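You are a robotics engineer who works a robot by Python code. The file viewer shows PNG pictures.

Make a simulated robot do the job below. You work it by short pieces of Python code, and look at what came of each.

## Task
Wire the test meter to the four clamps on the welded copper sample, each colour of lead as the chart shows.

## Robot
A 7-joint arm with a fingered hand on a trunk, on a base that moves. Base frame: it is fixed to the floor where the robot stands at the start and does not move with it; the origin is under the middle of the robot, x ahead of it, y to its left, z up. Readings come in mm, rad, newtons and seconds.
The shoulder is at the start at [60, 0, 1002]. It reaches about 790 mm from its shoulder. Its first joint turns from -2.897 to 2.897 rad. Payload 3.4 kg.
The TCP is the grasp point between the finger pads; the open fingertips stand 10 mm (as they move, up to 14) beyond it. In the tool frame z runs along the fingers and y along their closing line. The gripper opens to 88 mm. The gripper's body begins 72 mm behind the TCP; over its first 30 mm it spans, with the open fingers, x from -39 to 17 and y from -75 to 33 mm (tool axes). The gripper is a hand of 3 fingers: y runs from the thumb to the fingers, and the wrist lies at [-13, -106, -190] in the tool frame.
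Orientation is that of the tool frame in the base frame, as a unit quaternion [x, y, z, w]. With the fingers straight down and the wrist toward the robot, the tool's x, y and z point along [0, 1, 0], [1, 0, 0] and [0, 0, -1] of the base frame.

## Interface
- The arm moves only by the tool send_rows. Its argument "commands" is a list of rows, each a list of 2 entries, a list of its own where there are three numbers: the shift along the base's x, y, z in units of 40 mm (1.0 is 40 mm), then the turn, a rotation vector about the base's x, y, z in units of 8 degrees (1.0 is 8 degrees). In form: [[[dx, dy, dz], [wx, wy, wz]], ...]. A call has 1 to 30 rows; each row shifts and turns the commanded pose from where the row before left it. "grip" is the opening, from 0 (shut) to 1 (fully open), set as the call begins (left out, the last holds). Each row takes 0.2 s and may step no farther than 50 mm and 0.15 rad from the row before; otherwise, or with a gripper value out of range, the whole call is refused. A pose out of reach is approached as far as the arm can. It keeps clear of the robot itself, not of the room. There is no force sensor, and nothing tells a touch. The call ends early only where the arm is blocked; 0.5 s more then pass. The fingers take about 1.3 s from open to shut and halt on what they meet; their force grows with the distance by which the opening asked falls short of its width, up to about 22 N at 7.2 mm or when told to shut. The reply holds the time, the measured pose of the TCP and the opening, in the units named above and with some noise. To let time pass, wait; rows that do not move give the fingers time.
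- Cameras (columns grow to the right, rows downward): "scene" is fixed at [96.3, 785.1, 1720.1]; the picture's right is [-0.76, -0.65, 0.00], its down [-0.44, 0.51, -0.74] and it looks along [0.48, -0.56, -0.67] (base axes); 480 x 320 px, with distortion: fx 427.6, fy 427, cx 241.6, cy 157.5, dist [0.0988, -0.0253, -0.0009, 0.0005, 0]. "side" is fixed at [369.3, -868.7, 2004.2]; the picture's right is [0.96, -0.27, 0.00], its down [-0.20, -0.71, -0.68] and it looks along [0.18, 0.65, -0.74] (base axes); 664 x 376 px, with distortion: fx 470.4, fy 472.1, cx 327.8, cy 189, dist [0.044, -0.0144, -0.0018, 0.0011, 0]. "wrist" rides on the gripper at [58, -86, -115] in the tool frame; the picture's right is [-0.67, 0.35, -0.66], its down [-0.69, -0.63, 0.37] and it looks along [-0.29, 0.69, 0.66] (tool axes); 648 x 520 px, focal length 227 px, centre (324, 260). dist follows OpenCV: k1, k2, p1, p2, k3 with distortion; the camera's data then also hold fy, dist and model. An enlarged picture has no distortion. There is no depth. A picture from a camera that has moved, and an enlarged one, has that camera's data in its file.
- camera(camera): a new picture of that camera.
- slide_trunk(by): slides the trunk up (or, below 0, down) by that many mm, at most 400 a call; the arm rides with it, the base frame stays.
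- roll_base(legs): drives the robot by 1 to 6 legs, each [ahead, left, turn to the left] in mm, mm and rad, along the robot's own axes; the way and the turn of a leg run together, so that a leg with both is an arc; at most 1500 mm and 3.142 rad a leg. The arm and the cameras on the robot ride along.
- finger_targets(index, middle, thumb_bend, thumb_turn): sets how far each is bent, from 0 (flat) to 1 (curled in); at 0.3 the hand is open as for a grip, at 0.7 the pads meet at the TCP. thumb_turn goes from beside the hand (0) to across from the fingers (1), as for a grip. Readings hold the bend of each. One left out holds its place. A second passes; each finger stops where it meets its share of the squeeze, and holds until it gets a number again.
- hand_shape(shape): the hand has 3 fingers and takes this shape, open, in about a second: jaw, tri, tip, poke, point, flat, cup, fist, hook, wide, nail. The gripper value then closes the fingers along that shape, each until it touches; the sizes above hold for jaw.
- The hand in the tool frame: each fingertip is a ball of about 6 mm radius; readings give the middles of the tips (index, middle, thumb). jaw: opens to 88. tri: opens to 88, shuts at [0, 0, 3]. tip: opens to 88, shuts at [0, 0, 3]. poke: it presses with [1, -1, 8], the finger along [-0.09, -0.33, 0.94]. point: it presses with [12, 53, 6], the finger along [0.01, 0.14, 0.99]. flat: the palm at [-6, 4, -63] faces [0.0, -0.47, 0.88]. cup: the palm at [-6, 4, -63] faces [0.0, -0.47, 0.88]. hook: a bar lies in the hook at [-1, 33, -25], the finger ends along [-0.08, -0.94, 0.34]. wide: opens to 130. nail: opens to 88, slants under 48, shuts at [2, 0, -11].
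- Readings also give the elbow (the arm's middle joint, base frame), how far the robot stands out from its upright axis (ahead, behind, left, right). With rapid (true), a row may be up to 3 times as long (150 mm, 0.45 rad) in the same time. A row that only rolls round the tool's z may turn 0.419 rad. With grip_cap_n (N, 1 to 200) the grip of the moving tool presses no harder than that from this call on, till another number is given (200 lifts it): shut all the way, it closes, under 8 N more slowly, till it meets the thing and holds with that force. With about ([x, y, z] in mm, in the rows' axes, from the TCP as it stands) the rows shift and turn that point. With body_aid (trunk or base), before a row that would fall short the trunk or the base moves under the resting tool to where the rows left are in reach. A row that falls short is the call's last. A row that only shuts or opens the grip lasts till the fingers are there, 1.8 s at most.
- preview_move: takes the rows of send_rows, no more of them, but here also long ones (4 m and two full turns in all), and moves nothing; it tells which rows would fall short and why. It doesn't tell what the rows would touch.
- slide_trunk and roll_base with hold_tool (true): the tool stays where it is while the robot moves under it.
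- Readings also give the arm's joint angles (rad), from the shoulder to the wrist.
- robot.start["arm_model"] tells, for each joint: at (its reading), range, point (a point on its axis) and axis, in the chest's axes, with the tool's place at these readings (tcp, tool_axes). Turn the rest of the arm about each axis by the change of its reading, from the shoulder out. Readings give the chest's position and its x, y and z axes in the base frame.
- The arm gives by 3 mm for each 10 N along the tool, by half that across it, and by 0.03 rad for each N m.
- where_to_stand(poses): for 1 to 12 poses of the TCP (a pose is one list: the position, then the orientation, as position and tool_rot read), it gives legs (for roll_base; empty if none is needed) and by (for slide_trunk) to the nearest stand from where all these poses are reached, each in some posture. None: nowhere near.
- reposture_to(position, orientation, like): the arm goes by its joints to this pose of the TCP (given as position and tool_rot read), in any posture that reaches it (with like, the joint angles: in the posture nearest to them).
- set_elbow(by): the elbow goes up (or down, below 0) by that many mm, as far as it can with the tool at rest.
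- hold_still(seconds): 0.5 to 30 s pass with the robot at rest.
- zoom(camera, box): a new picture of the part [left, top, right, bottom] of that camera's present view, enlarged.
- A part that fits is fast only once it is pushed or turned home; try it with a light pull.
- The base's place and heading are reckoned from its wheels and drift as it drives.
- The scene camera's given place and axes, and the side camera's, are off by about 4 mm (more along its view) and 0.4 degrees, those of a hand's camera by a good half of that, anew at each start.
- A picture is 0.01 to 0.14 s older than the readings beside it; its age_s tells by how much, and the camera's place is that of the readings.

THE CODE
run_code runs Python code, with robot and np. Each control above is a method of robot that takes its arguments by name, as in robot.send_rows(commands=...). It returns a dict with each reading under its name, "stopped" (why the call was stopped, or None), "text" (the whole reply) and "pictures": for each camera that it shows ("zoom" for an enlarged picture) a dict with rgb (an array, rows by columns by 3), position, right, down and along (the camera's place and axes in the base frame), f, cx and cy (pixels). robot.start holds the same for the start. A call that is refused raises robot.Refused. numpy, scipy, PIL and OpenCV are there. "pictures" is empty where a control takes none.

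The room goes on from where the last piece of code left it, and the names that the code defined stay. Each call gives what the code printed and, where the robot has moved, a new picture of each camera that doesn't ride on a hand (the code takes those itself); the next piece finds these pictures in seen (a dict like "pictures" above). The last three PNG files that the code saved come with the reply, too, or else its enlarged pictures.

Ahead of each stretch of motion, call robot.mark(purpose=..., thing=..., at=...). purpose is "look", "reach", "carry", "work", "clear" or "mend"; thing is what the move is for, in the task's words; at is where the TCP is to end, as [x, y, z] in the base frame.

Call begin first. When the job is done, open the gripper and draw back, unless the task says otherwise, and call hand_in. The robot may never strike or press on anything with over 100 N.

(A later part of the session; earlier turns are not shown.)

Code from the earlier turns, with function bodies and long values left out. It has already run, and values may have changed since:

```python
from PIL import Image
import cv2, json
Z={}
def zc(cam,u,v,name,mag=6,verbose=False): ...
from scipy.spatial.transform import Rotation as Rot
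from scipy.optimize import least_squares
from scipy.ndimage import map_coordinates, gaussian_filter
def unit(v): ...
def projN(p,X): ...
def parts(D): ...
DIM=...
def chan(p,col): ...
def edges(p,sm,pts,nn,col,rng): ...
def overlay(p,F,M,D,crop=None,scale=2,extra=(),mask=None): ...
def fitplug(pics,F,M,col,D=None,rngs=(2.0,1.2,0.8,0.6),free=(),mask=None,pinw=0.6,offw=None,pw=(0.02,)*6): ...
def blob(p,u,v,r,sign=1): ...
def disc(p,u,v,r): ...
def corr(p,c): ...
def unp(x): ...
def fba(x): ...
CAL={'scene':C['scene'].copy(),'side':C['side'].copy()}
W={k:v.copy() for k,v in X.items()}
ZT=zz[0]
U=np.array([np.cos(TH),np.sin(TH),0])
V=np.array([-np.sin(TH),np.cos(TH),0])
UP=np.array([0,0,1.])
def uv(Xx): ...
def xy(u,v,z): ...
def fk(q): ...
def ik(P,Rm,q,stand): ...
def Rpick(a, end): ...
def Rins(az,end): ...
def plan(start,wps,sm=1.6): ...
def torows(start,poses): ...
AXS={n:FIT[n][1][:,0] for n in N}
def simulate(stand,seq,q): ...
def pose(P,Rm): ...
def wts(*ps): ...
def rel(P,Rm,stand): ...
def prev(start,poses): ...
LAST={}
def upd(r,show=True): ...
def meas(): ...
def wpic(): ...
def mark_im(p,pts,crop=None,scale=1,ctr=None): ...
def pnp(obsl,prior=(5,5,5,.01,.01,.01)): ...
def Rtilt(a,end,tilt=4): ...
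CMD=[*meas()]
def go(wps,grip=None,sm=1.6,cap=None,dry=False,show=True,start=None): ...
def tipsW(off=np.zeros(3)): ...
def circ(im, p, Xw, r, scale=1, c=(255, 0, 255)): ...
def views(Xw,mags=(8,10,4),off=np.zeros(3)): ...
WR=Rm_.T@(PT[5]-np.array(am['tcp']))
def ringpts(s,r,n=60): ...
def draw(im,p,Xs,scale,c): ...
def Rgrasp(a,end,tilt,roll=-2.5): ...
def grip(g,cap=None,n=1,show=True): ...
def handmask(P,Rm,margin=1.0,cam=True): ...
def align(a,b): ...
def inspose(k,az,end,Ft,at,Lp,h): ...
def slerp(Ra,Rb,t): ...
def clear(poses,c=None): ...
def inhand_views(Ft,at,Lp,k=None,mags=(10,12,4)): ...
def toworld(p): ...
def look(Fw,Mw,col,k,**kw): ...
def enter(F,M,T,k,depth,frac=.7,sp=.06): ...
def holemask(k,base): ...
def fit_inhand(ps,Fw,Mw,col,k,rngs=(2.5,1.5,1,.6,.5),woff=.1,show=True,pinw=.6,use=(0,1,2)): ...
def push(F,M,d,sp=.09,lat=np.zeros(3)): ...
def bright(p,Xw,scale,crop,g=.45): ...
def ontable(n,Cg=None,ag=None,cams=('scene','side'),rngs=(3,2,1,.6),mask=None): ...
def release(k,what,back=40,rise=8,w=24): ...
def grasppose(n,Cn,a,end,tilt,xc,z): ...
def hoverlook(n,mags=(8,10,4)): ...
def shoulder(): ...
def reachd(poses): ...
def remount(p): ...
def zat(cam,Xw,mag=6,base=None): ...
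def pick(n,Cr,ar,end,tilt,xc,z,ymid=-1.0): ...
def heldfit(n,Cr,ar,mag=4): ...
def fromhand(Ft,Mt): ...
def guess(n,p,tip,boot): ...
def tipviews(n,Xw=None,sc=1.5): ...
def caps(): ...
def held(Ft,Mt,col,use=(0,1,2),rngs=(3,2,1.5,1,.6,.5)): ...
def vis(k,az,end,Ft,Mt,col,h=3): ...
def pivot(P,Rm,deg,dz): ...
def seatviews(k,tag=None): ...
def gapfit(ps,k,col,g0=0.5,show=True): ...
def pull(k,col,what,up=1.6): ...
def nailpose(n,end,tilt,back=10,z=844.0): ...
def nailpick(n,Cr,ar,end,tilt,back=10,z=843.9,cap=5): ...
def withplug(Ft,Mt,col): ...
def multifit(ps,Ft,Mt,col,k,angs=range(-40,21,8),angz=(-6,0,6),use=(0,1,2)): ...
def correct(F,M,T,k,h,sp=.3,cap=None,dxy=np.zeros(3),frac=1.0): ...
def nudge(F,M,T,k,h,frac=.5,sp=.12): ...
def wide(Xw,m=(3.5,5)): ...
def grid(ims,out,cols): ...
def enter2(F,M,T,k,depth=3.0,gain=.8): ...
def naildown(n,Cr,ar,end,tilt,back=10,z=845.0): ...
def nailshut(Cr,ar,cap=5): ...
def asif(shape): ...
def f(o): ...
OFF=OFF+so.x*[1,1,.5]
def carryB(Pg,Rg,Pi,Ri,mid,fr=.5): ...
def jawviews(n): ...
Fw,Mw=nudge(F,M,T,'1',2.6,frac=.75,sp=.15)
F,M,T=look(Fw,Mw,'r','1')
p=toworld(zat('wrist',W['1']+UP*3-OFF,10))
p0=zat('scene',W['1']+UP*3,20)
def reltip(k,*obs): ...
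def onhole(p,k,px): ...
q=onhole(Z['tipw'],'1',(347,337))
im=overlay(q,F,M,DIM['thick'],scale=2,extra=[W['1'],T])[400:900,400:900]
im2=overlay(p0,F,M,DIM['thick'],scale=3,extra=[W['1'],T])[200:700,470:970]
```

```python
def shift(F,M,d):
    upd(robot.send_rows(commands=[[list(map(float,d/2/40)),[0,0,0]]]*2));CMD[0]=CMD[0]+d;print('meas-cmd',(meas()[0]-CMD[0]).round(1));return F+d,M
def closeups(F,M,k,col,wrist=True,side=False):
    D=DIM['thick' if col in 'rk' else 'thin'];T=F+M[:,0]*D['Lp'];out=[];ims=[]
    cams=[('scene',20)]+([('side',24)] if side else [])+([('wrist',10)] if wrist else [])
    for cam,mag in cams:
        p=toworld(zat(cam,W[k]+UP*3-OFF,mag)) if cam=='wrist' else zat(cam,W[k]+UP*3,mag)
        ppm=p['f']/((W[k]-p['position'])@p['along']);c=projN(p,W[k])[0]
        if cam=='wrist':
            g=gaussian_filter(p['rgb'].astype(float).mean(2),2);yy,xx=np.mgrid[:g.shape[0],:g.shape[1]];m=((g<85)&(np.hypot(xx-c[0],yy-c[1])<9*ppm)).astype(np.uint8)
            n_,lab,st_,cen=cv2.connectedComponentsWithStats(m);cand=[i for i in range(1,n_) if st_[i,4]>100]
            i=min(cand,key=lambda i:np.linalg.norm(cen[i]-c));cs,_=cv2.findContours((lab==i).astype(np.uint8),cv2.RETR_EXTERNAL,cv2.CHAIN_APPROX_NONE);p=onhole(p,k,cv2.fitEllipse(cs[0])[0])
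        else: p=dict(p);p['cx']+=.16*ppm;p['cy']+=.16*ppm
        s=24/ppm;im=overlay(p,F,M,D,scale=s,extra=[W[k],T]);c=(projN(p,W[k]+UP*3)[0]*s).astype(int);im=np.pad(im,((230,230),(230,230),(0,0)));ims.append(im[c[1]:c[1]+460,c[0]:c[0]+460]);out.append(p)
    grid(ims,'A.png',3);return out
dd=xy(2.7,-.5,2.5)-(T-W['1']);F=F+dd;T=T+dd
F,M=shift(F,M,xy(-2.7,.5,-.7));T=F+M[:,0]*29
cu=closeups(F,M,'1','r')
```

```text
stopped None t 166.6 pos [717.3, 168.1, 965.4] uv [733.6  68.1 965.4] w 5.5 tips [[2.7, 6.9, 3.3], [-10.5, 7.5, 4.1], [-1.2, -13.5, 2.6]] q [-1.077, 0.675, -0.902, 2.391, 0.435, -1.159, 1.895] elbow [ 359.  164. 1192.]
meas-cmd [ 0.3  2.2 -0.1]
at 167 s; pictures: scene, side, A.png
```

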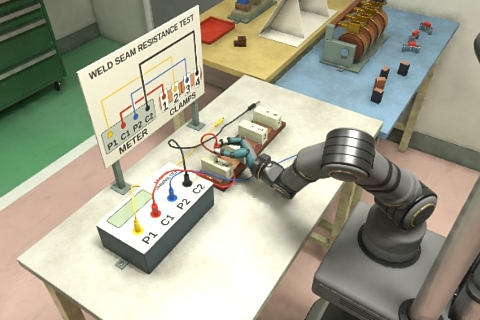

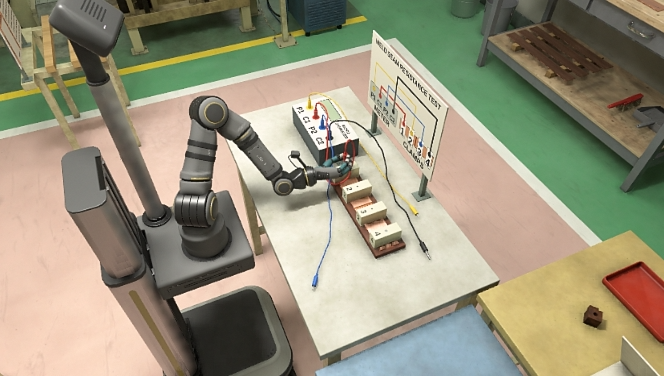

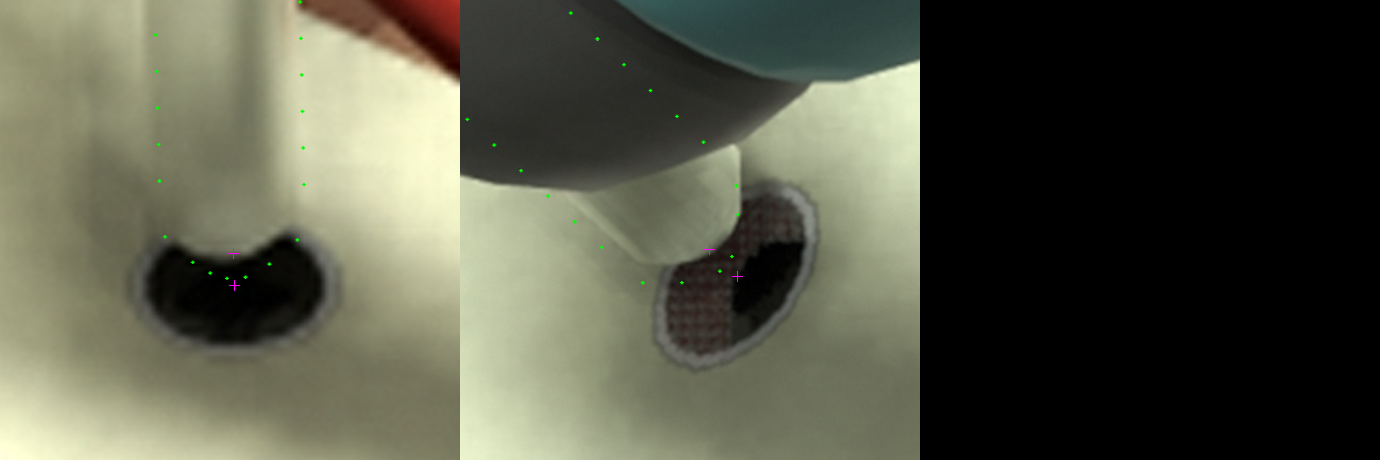

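```python
def resid(T,k,*obs):
    def f(d): return np.r_[np.concatenate([(projN(p,T+d)-projN(p,T))[0]/(p['f']/((T-p['position'])@p['along']))-np.array(px)/24 for p,px in obs]),d*.05]
    so=least_squares(f,np.zeros(3));print('tip-hole uv',uv(T+so.x-W[k]).round(2),so.fun.round(2));return so.x
d=resid(T,'1',(cu[0],(-3,-21)),(cu[1],(4,-21)))
```

```text
tip-hole uv [ 0.76 -0.87  1.82] [ 0.01  0.09 -0.03 -0.08  0.04 -0.04  0.  ]
at 167 s; pictures: none, as the robot has not moved
```

```python
F=F+d;T=T+d
robot.mark(purpose='work',thing="press red plug into clamp 1",at=list(map(float,CMD[0]-UP*31)))
def enter3(F,M,T,k,depth=2.6,gain=.9):
    d=-(T-W[k])*[1,1,0]*gain;h=(T-W[k])[2]
    rows=[[list(map(float,(d-UP*max(0,h-1.5))/40)),[0,0,0]]]+[[[0,0,-(min(h,1.5)+depth)/3/40],[0,0,0]]]*3
    upd(robot.send_rows(commands=rows));dd=d-UP*(h+depth);CMD[0]=CMD[0]+dd;print('meas-cmd',(meas()[0]-CMD[0]).round(1));return F+dd,M
Fw,Mw=enter3(F,M,T,'1')
cu=closeups(Fw,Mw,'1','r');im=np.array(Image.open('A.png'))
F,M,T=look(Fw,Mw,'r','1',use=(0,1),rngs=(2,1,.6,.5));grid([im[:,:1000],np.array(Image.open('A.png'))],'A.png',1)
```

```text
stopped None t 167.7 pos [715.0, 167.9, 960.3] uv [731.3  68.3 960.3] w 5.5 tips [[6.1, 6.9, 3.0], [-8.7, 7.4, 3.8], [-1.2, -13.5, 2.6]] q [-1.086, 0.707, -0.904, 2.391, 0.45, -1.166, 1.92] elbow [ 360.  169. 1186.]
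meas-cmd [-1.2  1.3 -0.8]
tip-hole uv [ 0.81 -1.59 -0.31] face [-1.29 -0.07 28.57] lean deg u,v [ 4.2 -3. ] rms 0.05 off [ 0. -0.] in tool [-19.1   2.1   3.2] [-1.     0.025  0.001]
at 168 s; pictures: scene, side, A.png
```

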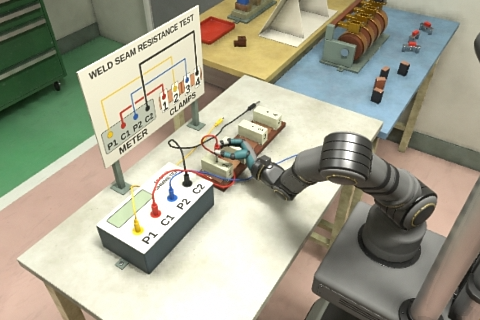

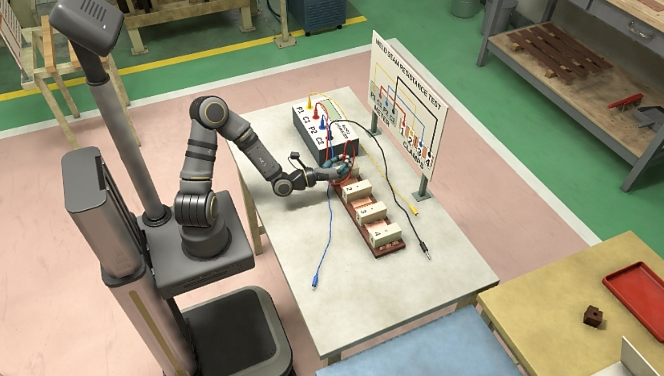

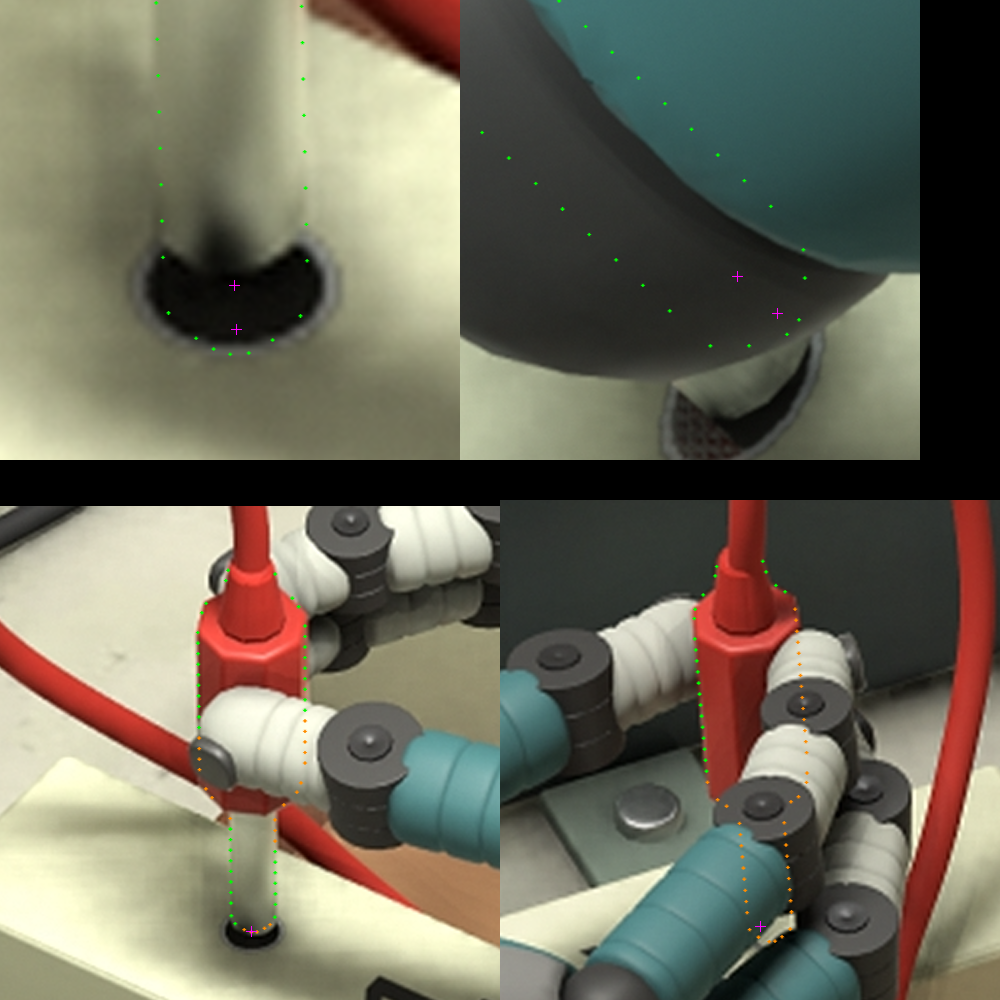

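```python
def turnabout(F,M,T,frac,dtip,sp=.12):
    P,Rm=meas(); dR=slerp(np.eye(3),align(M[:,0],-UP),frac)
    dP=(T+dtip+dR@(P+OFF-T))-(P+OFF); go([(CMD[0]+dP,dR@CMD[1],sp)],sm=.8)
    return T+dtip+dR@(F-T),dR@M
Fw,Mw=turnabout(F,M,T,.55,xy(-.8,1.3,.6))
F,M,T=look(Fw,Mw,'r','1',use=(0,1),rngs=(2,1,.6,.5));im=np.array(Image.open('A.png'))
pw_=zat('wrist',W['1']+UP*2-OFF,10);p0=zat('scene',W['1']+UP*3,24)
grid([im,np.hstack([pw_['rgb'][100:420,124:524],p0['rgb']])],'A.png',1)
```

```text
stopped None t 169.3 pos [718.2, 167.1, 960.1] uv [734.3  67.  960.1] w 5.5 tips [[3.1, 7.6, 3.3], [-10.4, 7.9, 3.1], [0.0, -14.0, 3.1]] q [-1.093, 0.663, -0.915, 2.395, 0.424, -1.11, 1.915] elbow [ 357.  158. 1193.]
4 rows; meas-cmd [ 0.8  0.4 -1.8] [-5.  2.  0.]
tip-hole uv [-0.64  1.4  -0.58] face [-0.87  1.39 28.42] lean deg u,v [0.4 0. ] rms 0.07 off [ 0. -0.] in tool [-18.8  -0.7   2.6] [-1.    -0.011 -0.009]
at 169 s; pictures: scene, side, A.png
```

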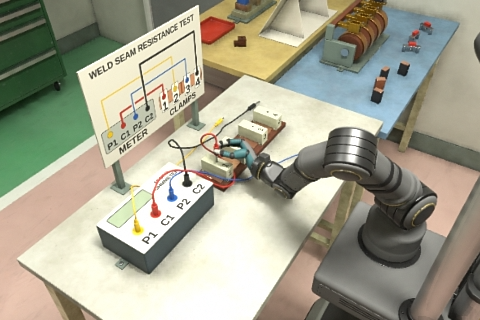

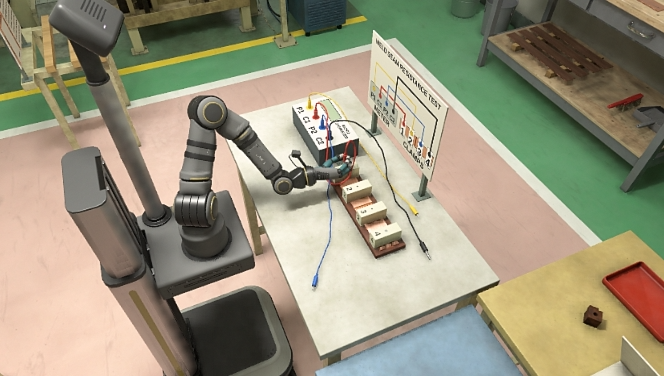

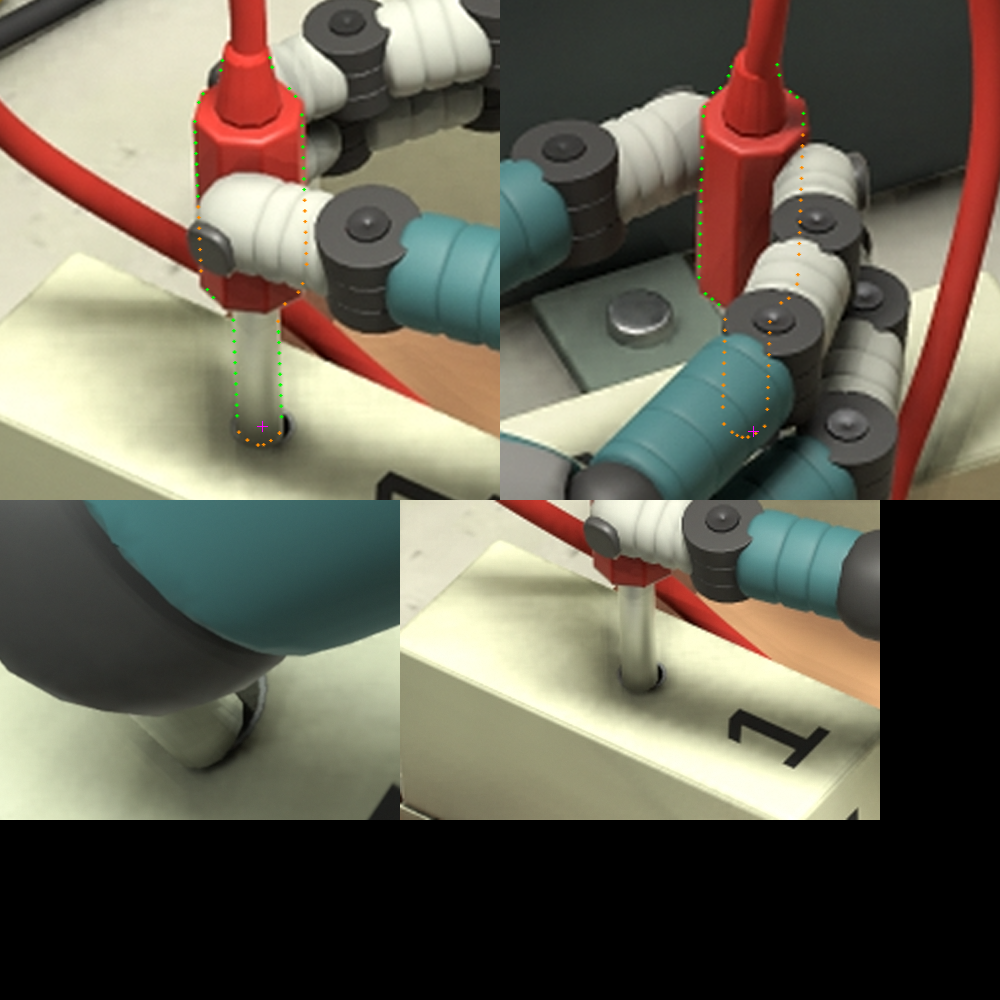

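```python
d1=xy(.5,-1.1,-.3);d2=xy(0,0,-1.0)
upd(robot.send_rows(commands=[[list(map(float,d/40)),[0,0,0]] for d in(d1,d2*.6,d2,d2)]));dd=d1+2.6*d2;CMD[0]=CMD[0]+dd;print((meas()[0]-CMD[0]).round(1))
F,M,T=look(F+dd,M,'r','1',use=(0,1),rngs=(2,1,.6,.5));im=np.array(Image.open('A.png'))
pw_=zat('wrist',W['1']+UP*2-OFF,10);p0=zat('scene',W['1']+UP*3,24)
grid([im,pw_['rgb'][20:520,124:524],p0['rgb'][:,100:400]],'A.png',3) if False else Image.fromarray(np.hstack([im,pw_['rgb'][20:520,124:524]])).save('A.png')
```

```text
stopped None t 170.7 pos [716.8, 167.3, 956.9] uv [733.   67.4 956.9] w 4.5 tips [[6.6, 7.1, 3.0], [-8.6, 8.4, 3.8], [0.2, -13.0, 3.4]] q [-1.082, 0.675, -0.906, 2.393, 0.424, -1.119, 1.923] elbow [ 358.  158. 1194.]
[-1.2  1.6 -2.1]
tip-hole uv [-0.2  -0.39 -2.87] face [-0.28 -0.54 26.12] lean deg u,v [0.2 0.3] rms 0.06 off [ 0. -0.] in tool [-17.9   2.3   3.2] [-1.    -0.015 -0.009]
at 171 s; pictures: scene, side, A.png
```

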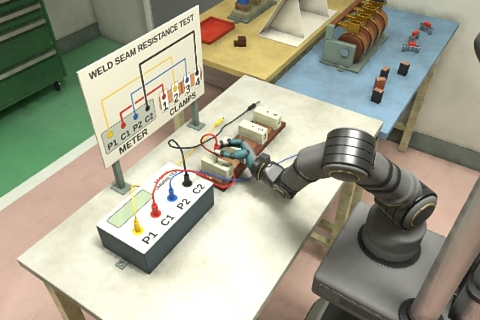

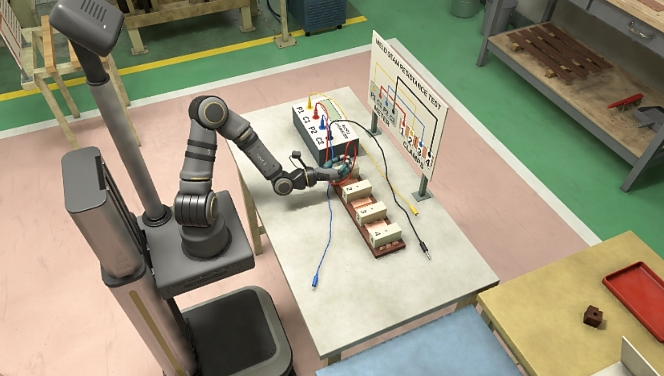

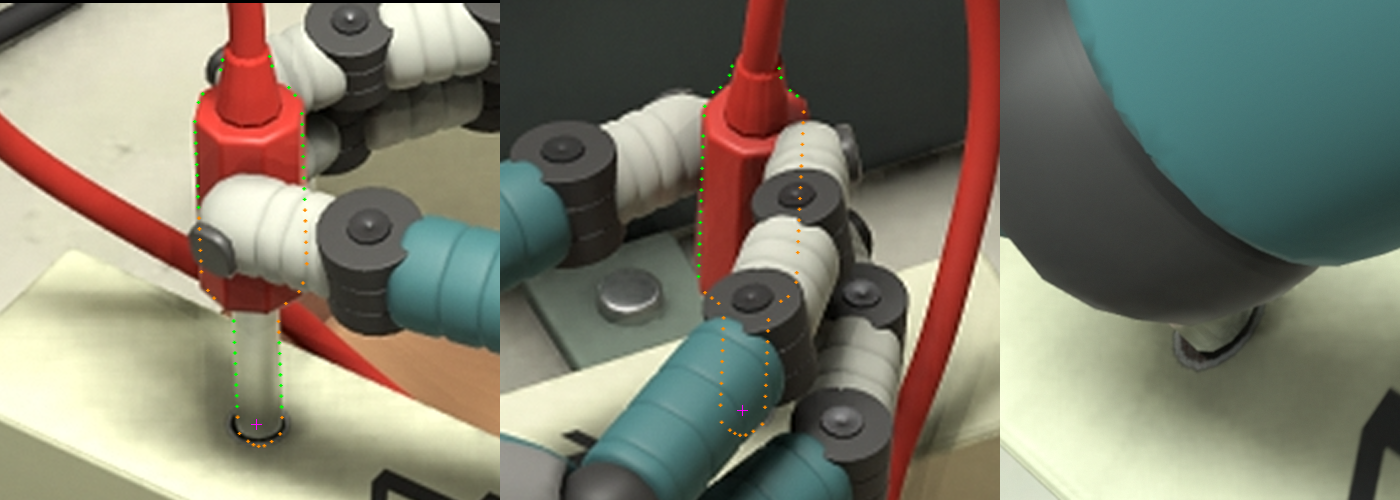

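```python
def pivot(P,Rm,deg,dz):
    t=np.array(LAST['fingertips']);c=(t[0]+t[2])/2;s=-np.sign(Rm[2,0]);R2=Rm@Rot.from_euler('y',np.radians(deg*s)).as_matrix()
    return P+Rm@c-R2@c-UP*dz,R2
for dg in(0,3,5): print(dg,clear([pivot(*CMD,dg,29.5)]))
Pa,Ra=pivot(*CMD,0,14);Pb,Rb_=pivot(*CMD,4,27);Pc,Rc_=pivot(*CMD,4,31.5)
go([(Pa,Ra,.11),(Pb,Rb_,.1),(Pc,Rc_,.04)],sm=.6,cap=200)
pa=seatviews('1');grid(gapfit(pa,'1','r')+[bright(p,W['1']+UP*12,2,220,.7) for p in pa],'A.png',4)
```

```text
0 {'table': 18, '1': [0], '2': [3]}
3 {'1': [0], '2': [4]}
5 {'1': [1], '2': [5]}
stopped None t 173.6 pos [718.9, 166.0, 930.2] uv [734.9  65.8 930.2] w 5.4 tips [[5.9, 6.5, 3.1], [-6.9, 8.6, 2.5], [4.3, -13.3, 2.4]] q [-1.044, 0.74, -0.855, 2.375, 0.431, -1.11, 1.925] elbow [ 369.  170. 1179.]
12 rows; meas-cmd [1.1 0.5 2.4] [ 2. -9.  1.]
1 shoulder [-0.   -0.23  3.14] lean [0.2 0.9] rms 0.07
at 174 s; pictures: scene, side, A.png
```

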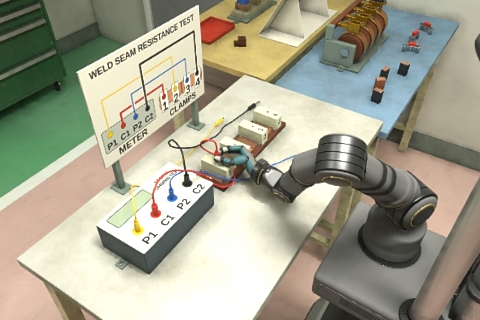

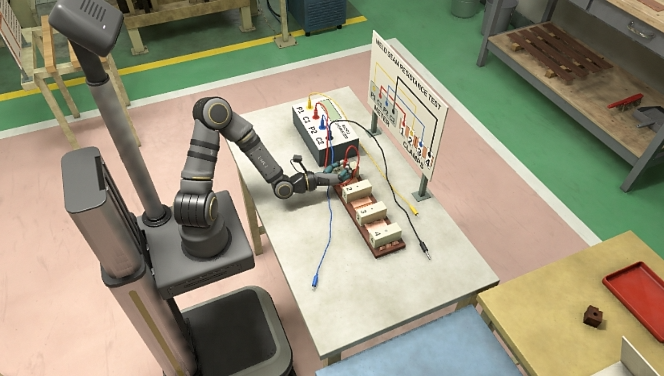

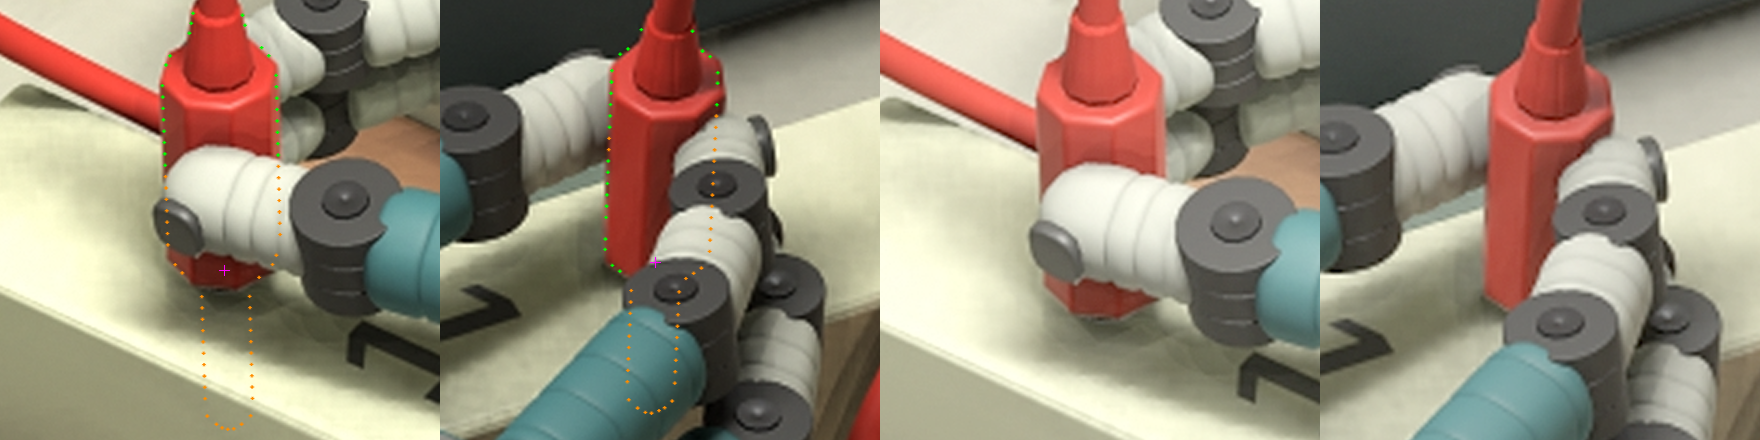

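```python
Pc,Rc_=pivot(*CMD,2,4.4)
go([(Pc,Rc_,.07)],sm=.6)
pa=seatviews('1');grid(gapfit(pa,'1','r')+[bright(p,W['1']+UP*12,2,220,.7) for p in pa],'A.png',4)
```

```text
stopped None t 175.0 pos [717.5, 167.5, 929.1] uv [733.7  67.5 929.1] w 5.5 tips [[3.5, 5.9, 2.5], [-12.2, 6.8, 2.8], [1.6, -14.0, 3.1]] q [-1.051, 0.728, -0.864, 2.375, 0.422, -1.079, 1.899] elbow [ 368.  169. 1179.]
5 rows; meas-cmd [-0.2  2.1  5.6] [  0. -14.  -1.]
1 shoulder [-0.04  0.02 -0.24] lean [0.3 0. ] rms 0.05
at 175 s; pictures: scene, side, A.png
```

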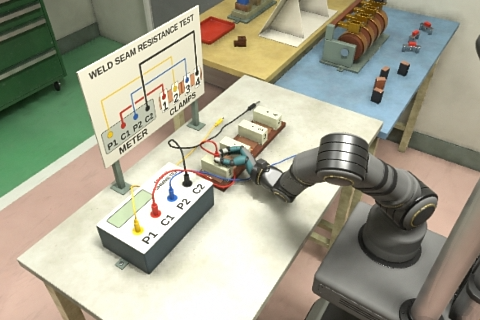

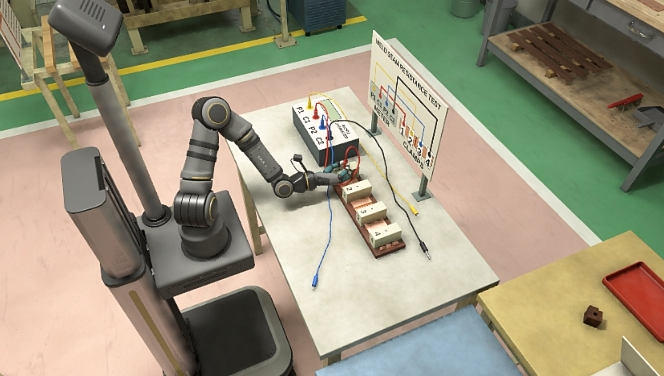

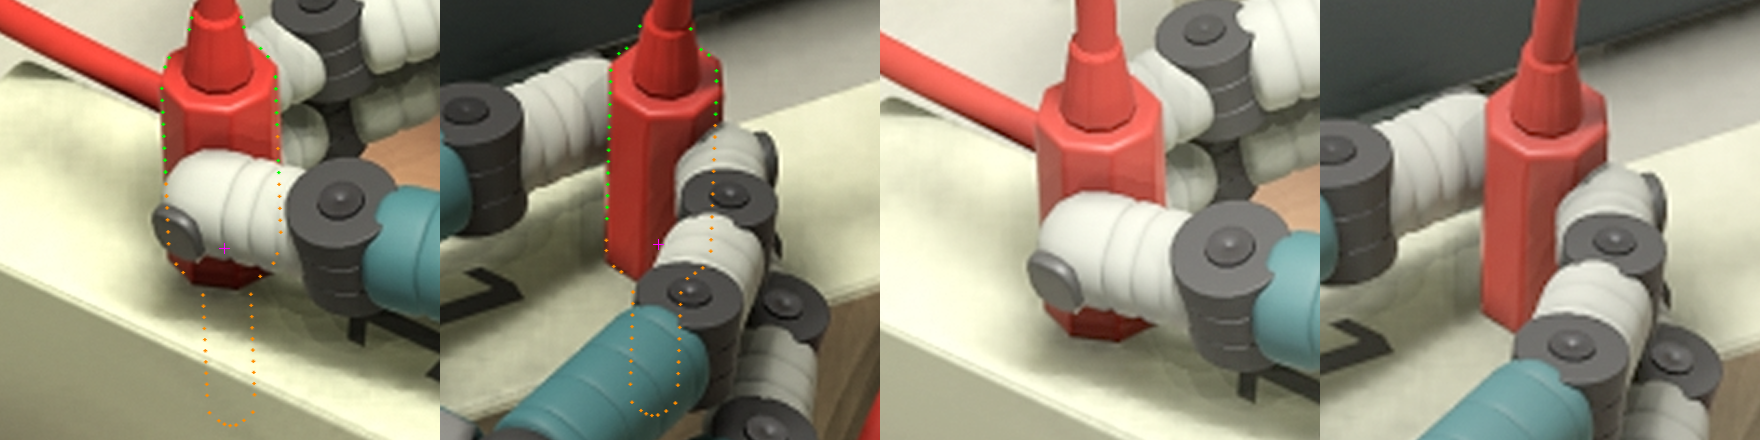

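```python
pull('1','r','red plug in clamp 1',up=2.6)
Cn,Mn,ims=ontable('yB')
a=corr(zc('scene',235,150,'t1',3),CAL['scene']);b=corr(zc('side',375,195,'t2',3),CAL['side'])
grid([cv2.resize(a['rgb'],None,fx=1.8,fy=1.8,interpolation=cv2.INTER_CUBIC),cv2.resize(b['rgb'][:,40:620],None,fx=1.53,fy=1.53,interpolation=cv2.INTER_CUBIC)],'A.png',2)
```

```text
stopped None t 176.4 pos [717.7, 168.5, 931.2] uv [734.   68.5 931.2] w 6.2 tips [[4.0, 7.1, 3.9], [-5.0, 6.7, 3.4], [-1.9, -14.5, 3.2]] q [-1.063, 0.693, -0.878, 2.386, 0.405, -1.052, 1.881] elbow [ 361.  165. 1187.]
4 rows; meas-cmd [ 0.   3.1 -0.5] [-2.  4. -0.]
1 shoulder [-0.02  0.25  0.01] lean [ 0.5 -0.9] rms 0.07
yB centre [ 875.7 -146.   857. ] moved [-0. -0.  0.] axis [ 0.01  -1.     0.026] e1 [-0.01  0.03  1.  ] rms 0.09
at 176 s; pictures: scene, side, A.png
```

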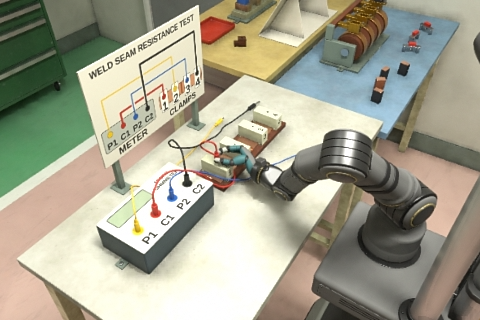

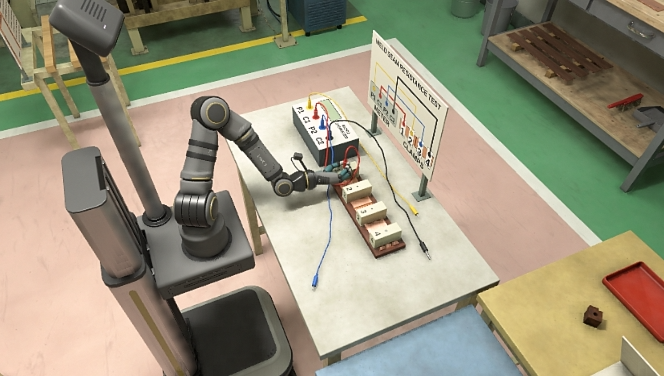

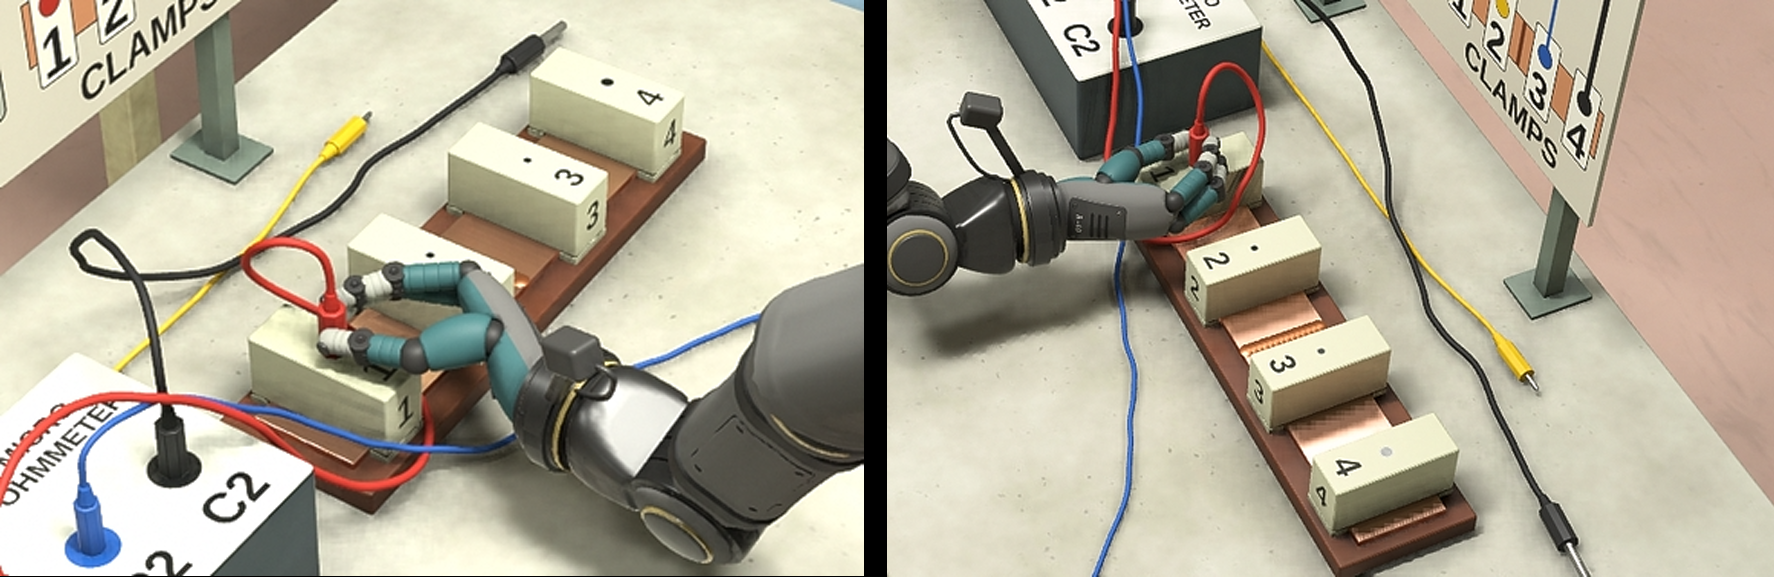

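```python
def topview(p,u0,u1,v0,v1,z,s=4):
    us=np.arange(u1,u0,-1/s);vs=np.arange(v1,v0,-1/s);UU,VV=np.meshgrid(us,vs,indexing='ij')
    q=projN(p,np.outer(UU.ravel(),U)+np.outer(VV.ravel(),V)+UP*z).reshape(*UU.shape,2).astype(np.float32)
    im=cv2.remap(p['rgb'],q[...,0],q[...,1],cv2.INTER_CUBIC)
    for u in range(int(np.ceil(u0/20)*20),int(u1),20):
        y=int((u1-u)*s);cv2.line(im,(0,y),(im.shape[1],y),(0,160,255),1);cv2.putText(im,str(u),(2,y-2),0,.45,(0,0,255),1)
    for v in range(int(np.ceil(v0/20)*20),int(v1),20):
        x=int((v1-v)*s);cv2.line(im,(x,0),(x,im.shape[0]),(0,160,255),1);cv2.putText(im,str(v),(x+2,12),0,.45,(0,0,255),1)
    return im
pb=zat('side',xy(850,-160,854),4.5)
grid([topview(pb,770,960,-340,20,854.6,4)],'A.png',1)
```

```text
at 176 s; pictures: A.png
```

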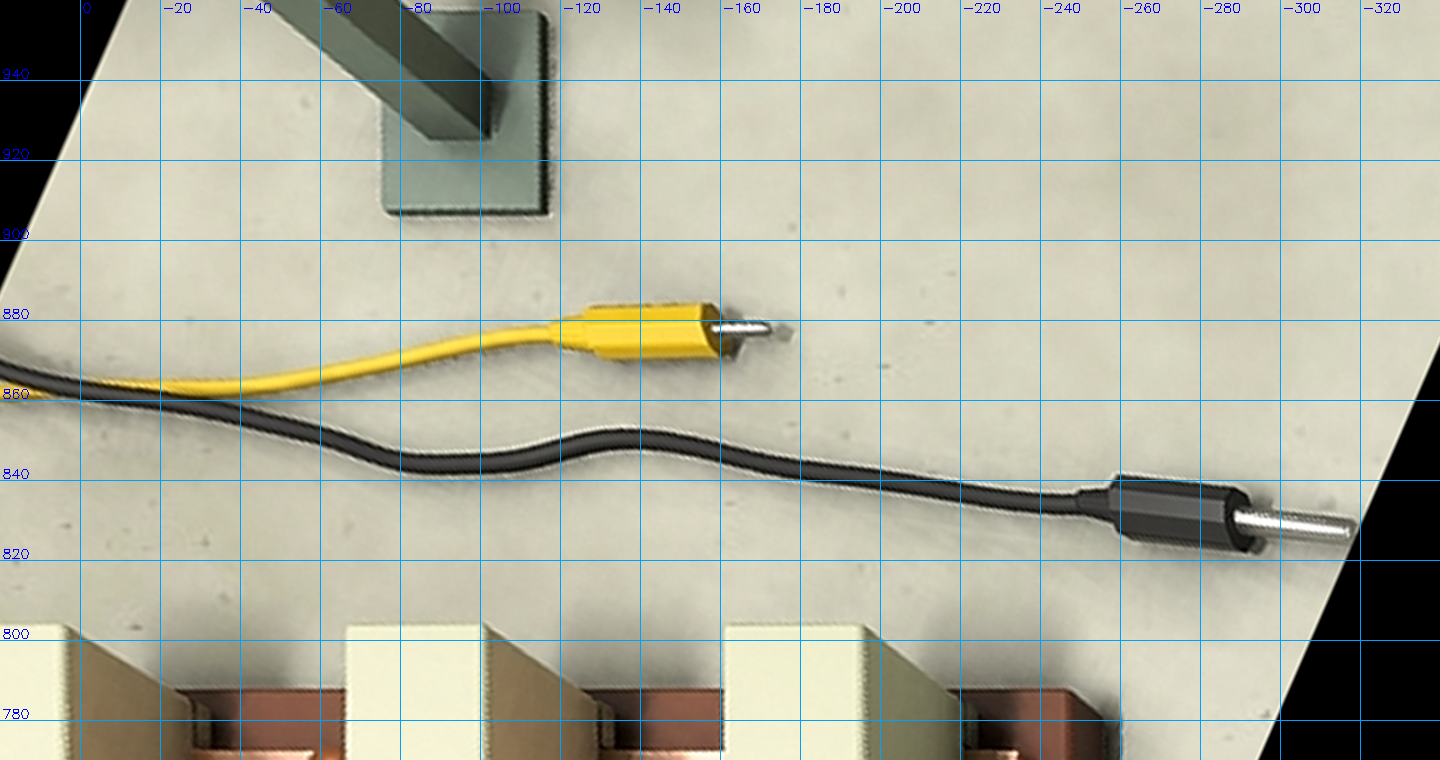

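```python
print(CMD, uv(CMD[0]))
```

```text
[array([717.68405435, 165.4160893 , 931.7       ]), array([[ 0.05946427,  0.61250825,  0.78822436],
       [ 0.0605278 , -0.79038113,  0.60961796],
       [ 0.99639369,  0.011459  , -0.08407322]])] [733.58833906  65.42960537 931.7       ]
at 176 s; pictures: none, as the robot has not moved
```

```python
from PIL import Image
p1=robot.zoom(camera='side',box=[140,60,560,300])['pictures']['zoom']
p2=robot.zoom(camera='scene',box=[100,60,440,290])['pictures']['zoom']
print(p1['rgb'].shape,p2['rgb'].shape)
Image.fromarray(cv2.resize(p1['rgb'],None,fx=1.8,fy=1.8,interpolation=cv2.INTER_CUBIC)).save('A.png')
Image.fromarray(cv2.resize(p2['rgb'],None,fx=2,fy=2,interpolation=cv2.INTER_CUBIC)).save('B.png')
```

```text
(377, 664, 3) (320, 480, 3)
at 176 s; pictures: A.png, B.png
```

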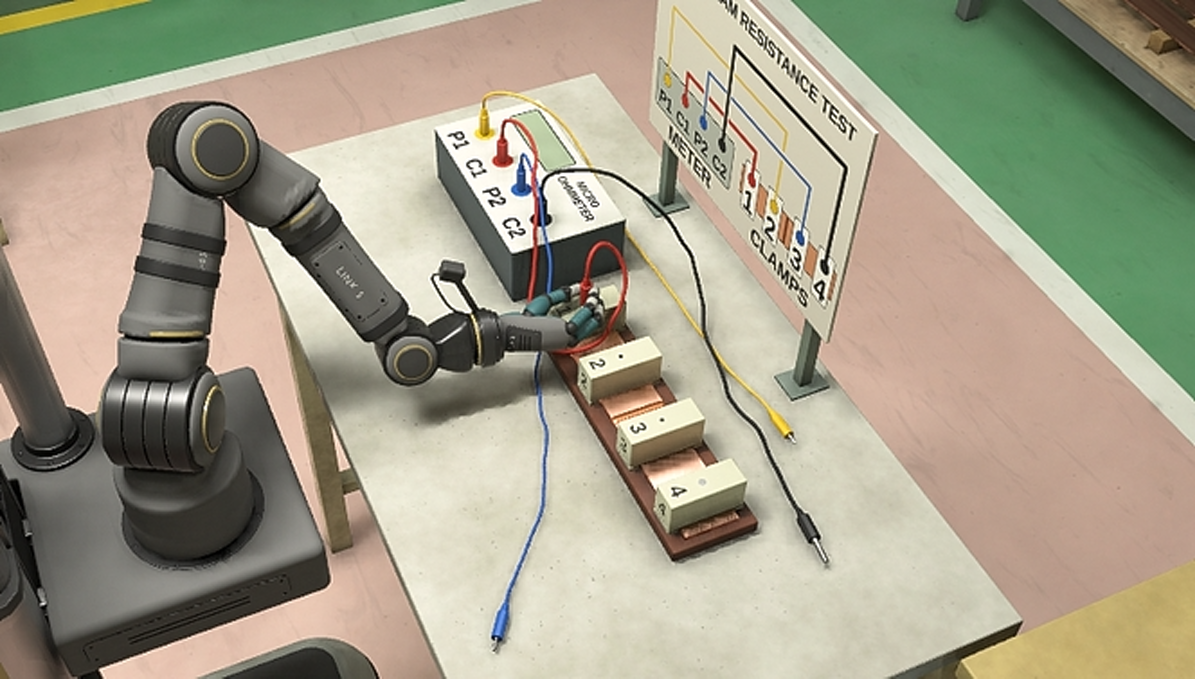

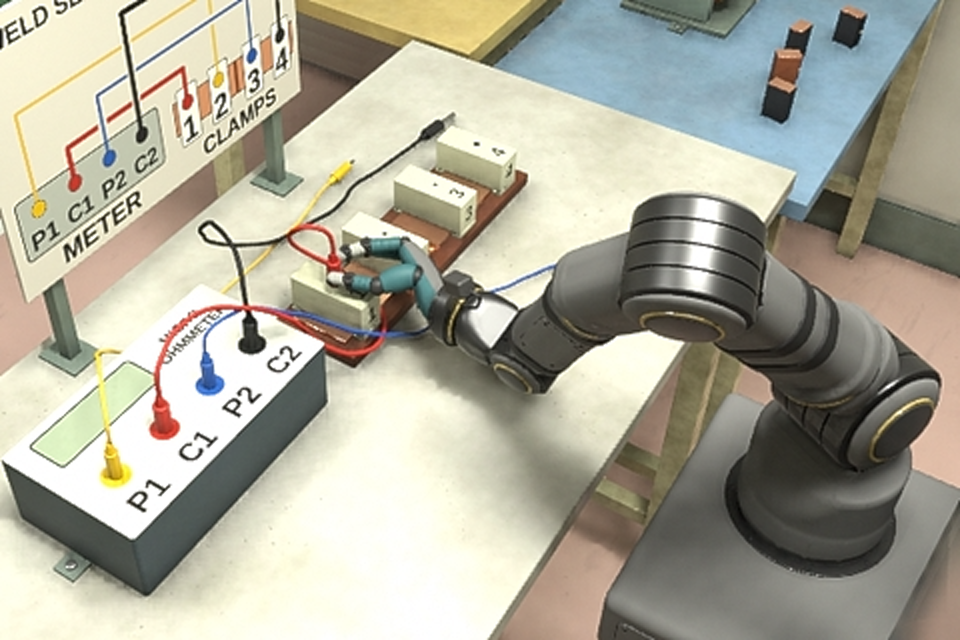

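```python
Cn,M,ims=ontable('yB')
W['yB']=Cn; AXS['yB']=unit(M[:,0]*[1,1,0])
ps=zat('side',xy(850,-170,855),6); pc=zat('scene',xy(850,-170,855),5)
grid([topview(ps,790,920,-260,-90,ZT+3,4),topview(pc,790,920,-260,-90,ZT+3,4)],'A.png',2)
Pg,Rg=nailpose('yB','B',10,z=845)
print(uv(Pg+OFF).round(1))
for d in [(0,0,0),(10,-37,1),(15,-37,1),(15,-37,25)]:
    print(d,reachd([(Pg+xy(*d),Rg)]))
print(LAST['shape'],LAST['width'])
```

```text
yB centre [ 875.6 -145.9  857.1] moved [-0.1  0.1  0.1] axis [ 0.011 -1.     0.024] e1 [-0.01  0.02  1.  ] rms 0.09
[ 875.9 -144.5  846. ]
(0, 0, 0) [538.]
(10, -37, 1) [558.]
(15, -37, 1) [563.]
(15, -37, 25) [565.]
jaw 6.2
at 176 s; pictures: A.png
```

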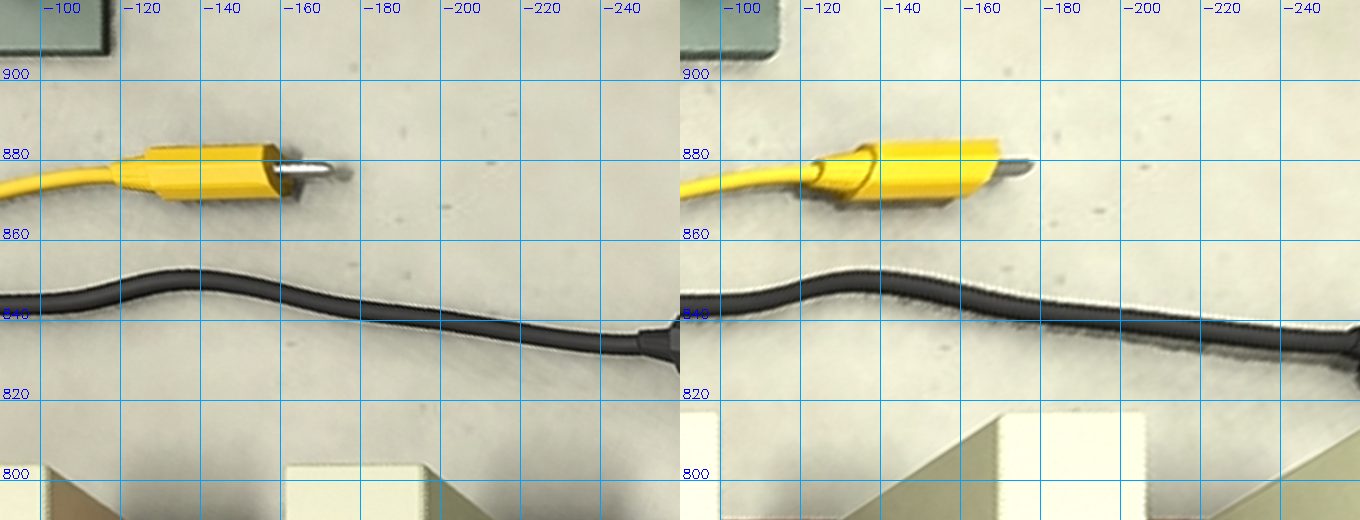

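```python
R0=CMD[1].copy();P0=CMD[0].copy()
Pr=P0-unit(R0[:,2]*[1,1,0])*26+UP*8
Pl=Pg+xy(7.5,-44,0)
m1=xy(722,5,985)-OFF; m2=xy(790,-150,965)-OFF
wps=[(Pr,R0,.4),(m1,slerp(R0,Rg,.2),.8),(m2,slerp(R0,Rg,.8),1)]
ps_=plan(CMD,wps)
print(len(ps_),reachd(ps_));print(clear(ps_))
print(np.degrees(Rot.from_matrix(Rg@R0.T).magnitude()))
for P,Rm in ps_: print(uv(P+OFF).round(0),uv(Rm[:,2]).round(2),uv(P+OFF+Rm@WR).round(0))
```

```text
16 [273. 260. 251. 251. 257. 266. 282. 302. 323. 345. 368. 391. 414. 436.
 454. 460.]
{'1': [8, 12, 22, 34, 47, 61, 70, 80, 92, 106, 122, 139, 156, 173, 188, 190], '2': [8, 11, 18, 34, 48, 57, 58, 54, 52, 50, 53, 62, 75, 90, 103, 108]}
107.96221284987111
[725.  60. 934.] [ 0.86  0.5  -0.08] [507.  57. 936.]
[714.  53. 938.] [ 0.86  0.5  -0.09] [496.  50. 940.]
[709.  43. 946.] [ 0.85  0.51 -0.13] [492.  36. 954.]
[713.  32. 958.] [ 0.82  0.53 -0.2 ] [496.  16. 976.]
[717.  20. 970.] [ 0.79  0.54 -0.28] [502.  -3. 999.]
[721.   7. 981.] [ 0.75  0.55 -0.36] [ 510.  -21. 1022.]
[728.  -9. 983.] [ 0.7   0.55 -0.45] [ 520.  -43. 1038.]
[736. -26. 981.] [ 0.65  0.53 -0.55] [ 533.  -64. 1051.]
[743. -43. 979.] [ 0.59  0.5  -0.63] [ 547.  -84. 1065.]
[751. -61. 977.] [ 0.52  0.46 -0.72] [ 562. -102. 1077.]
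[758. -78. 974.] [ 0.46  0.41 -0.79] [ 578. -118. 1090.]
[766. -96. 972.] [ 0.39  0.35 -0.85] [ 595. -132. 1101.]
[ 774. -113.  970.] [ 0.32  0.28 -0.9 ] [ 612. -145. 1112.]
[ 781. -130.  968.] [ 0.26  0.2  -0.94] [ 629. -155. 1121.]
[ 788. -145.  966.] [ 0.21  0.13 -0.97] [ 644. -163. 1128.]
[ 790. -150.  965.] [ 0.19  0.11 -0.98] [ 649. -165. 1131.]
at 176 s; pictures: none, as the robot has not moved
```

```python
Pr=release('1','red plug in clamp 1',back=26,rise=8,w=24)
m1=xy(714,5,985)-OFF
r=go([(Pr,R0,.4)],sm=.8,dry=True)
robot.mark(purpose='reach',thing='yellow plug (clamp end)',at=list(map(float,Pl+UP*25)))
r=go([(Pr,R0,.4),(m1,slerp(R0,Rg,.2),.8),(m2,slerp(R0,Rg,.8),1)])
if r is not None:
    upd(robot.hand_shape(shape='nail'))
    print(LAST['shape'],LAST['width'],LAST['fingertips'])
    _=wide(xy(790,-50,900))
```

```text
width 21.9
3 rows; every row is in reach
fingertips at the last pose, as now bent (base frame): [[711.0, 140.0, 943.0], [711.0, 139.0, 930.0], [688.0, 168.0, 937.0]]
stopped None t 181.5 pos [807.6, -34.1, 962.8] uv [ 795.3 -144.5  962.8] w 21.9 tips [[5.0, 18.6, 3.9], [-8.8, 18.7, 4.1], [-1.6, -19.1, 2.2]] q [-0.405, 0.773, -1.199, 1.55, -1.618, -0.885, 2.096] elbow [ 442.   60. 1181.]
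16 rows; meas-cmd [ 0.3  2.3 -1.7] [-5.  3. -2.]
stopped None t 182.4 pos [807.6, -33.9, 962.7] uv [ 795.3 -144.3  962.7] w 83.5 tips [[0.3, 44.5, 3.6], [-6.8, -3.0, -37.3], [0.1, -48.6, 1.7]] q [-0.407, 0.771, -1.199, 1.552, -1.616, -0.883, 2.094] elbow [ 442.   60. 1181.]
nail 83.5 [[0.3, 44.5, 3.6], [-6.8, -3.0, -37.3], [0.1, -48.6, 1.7]]
at 182 s; pictures: scene, side, A.png
```

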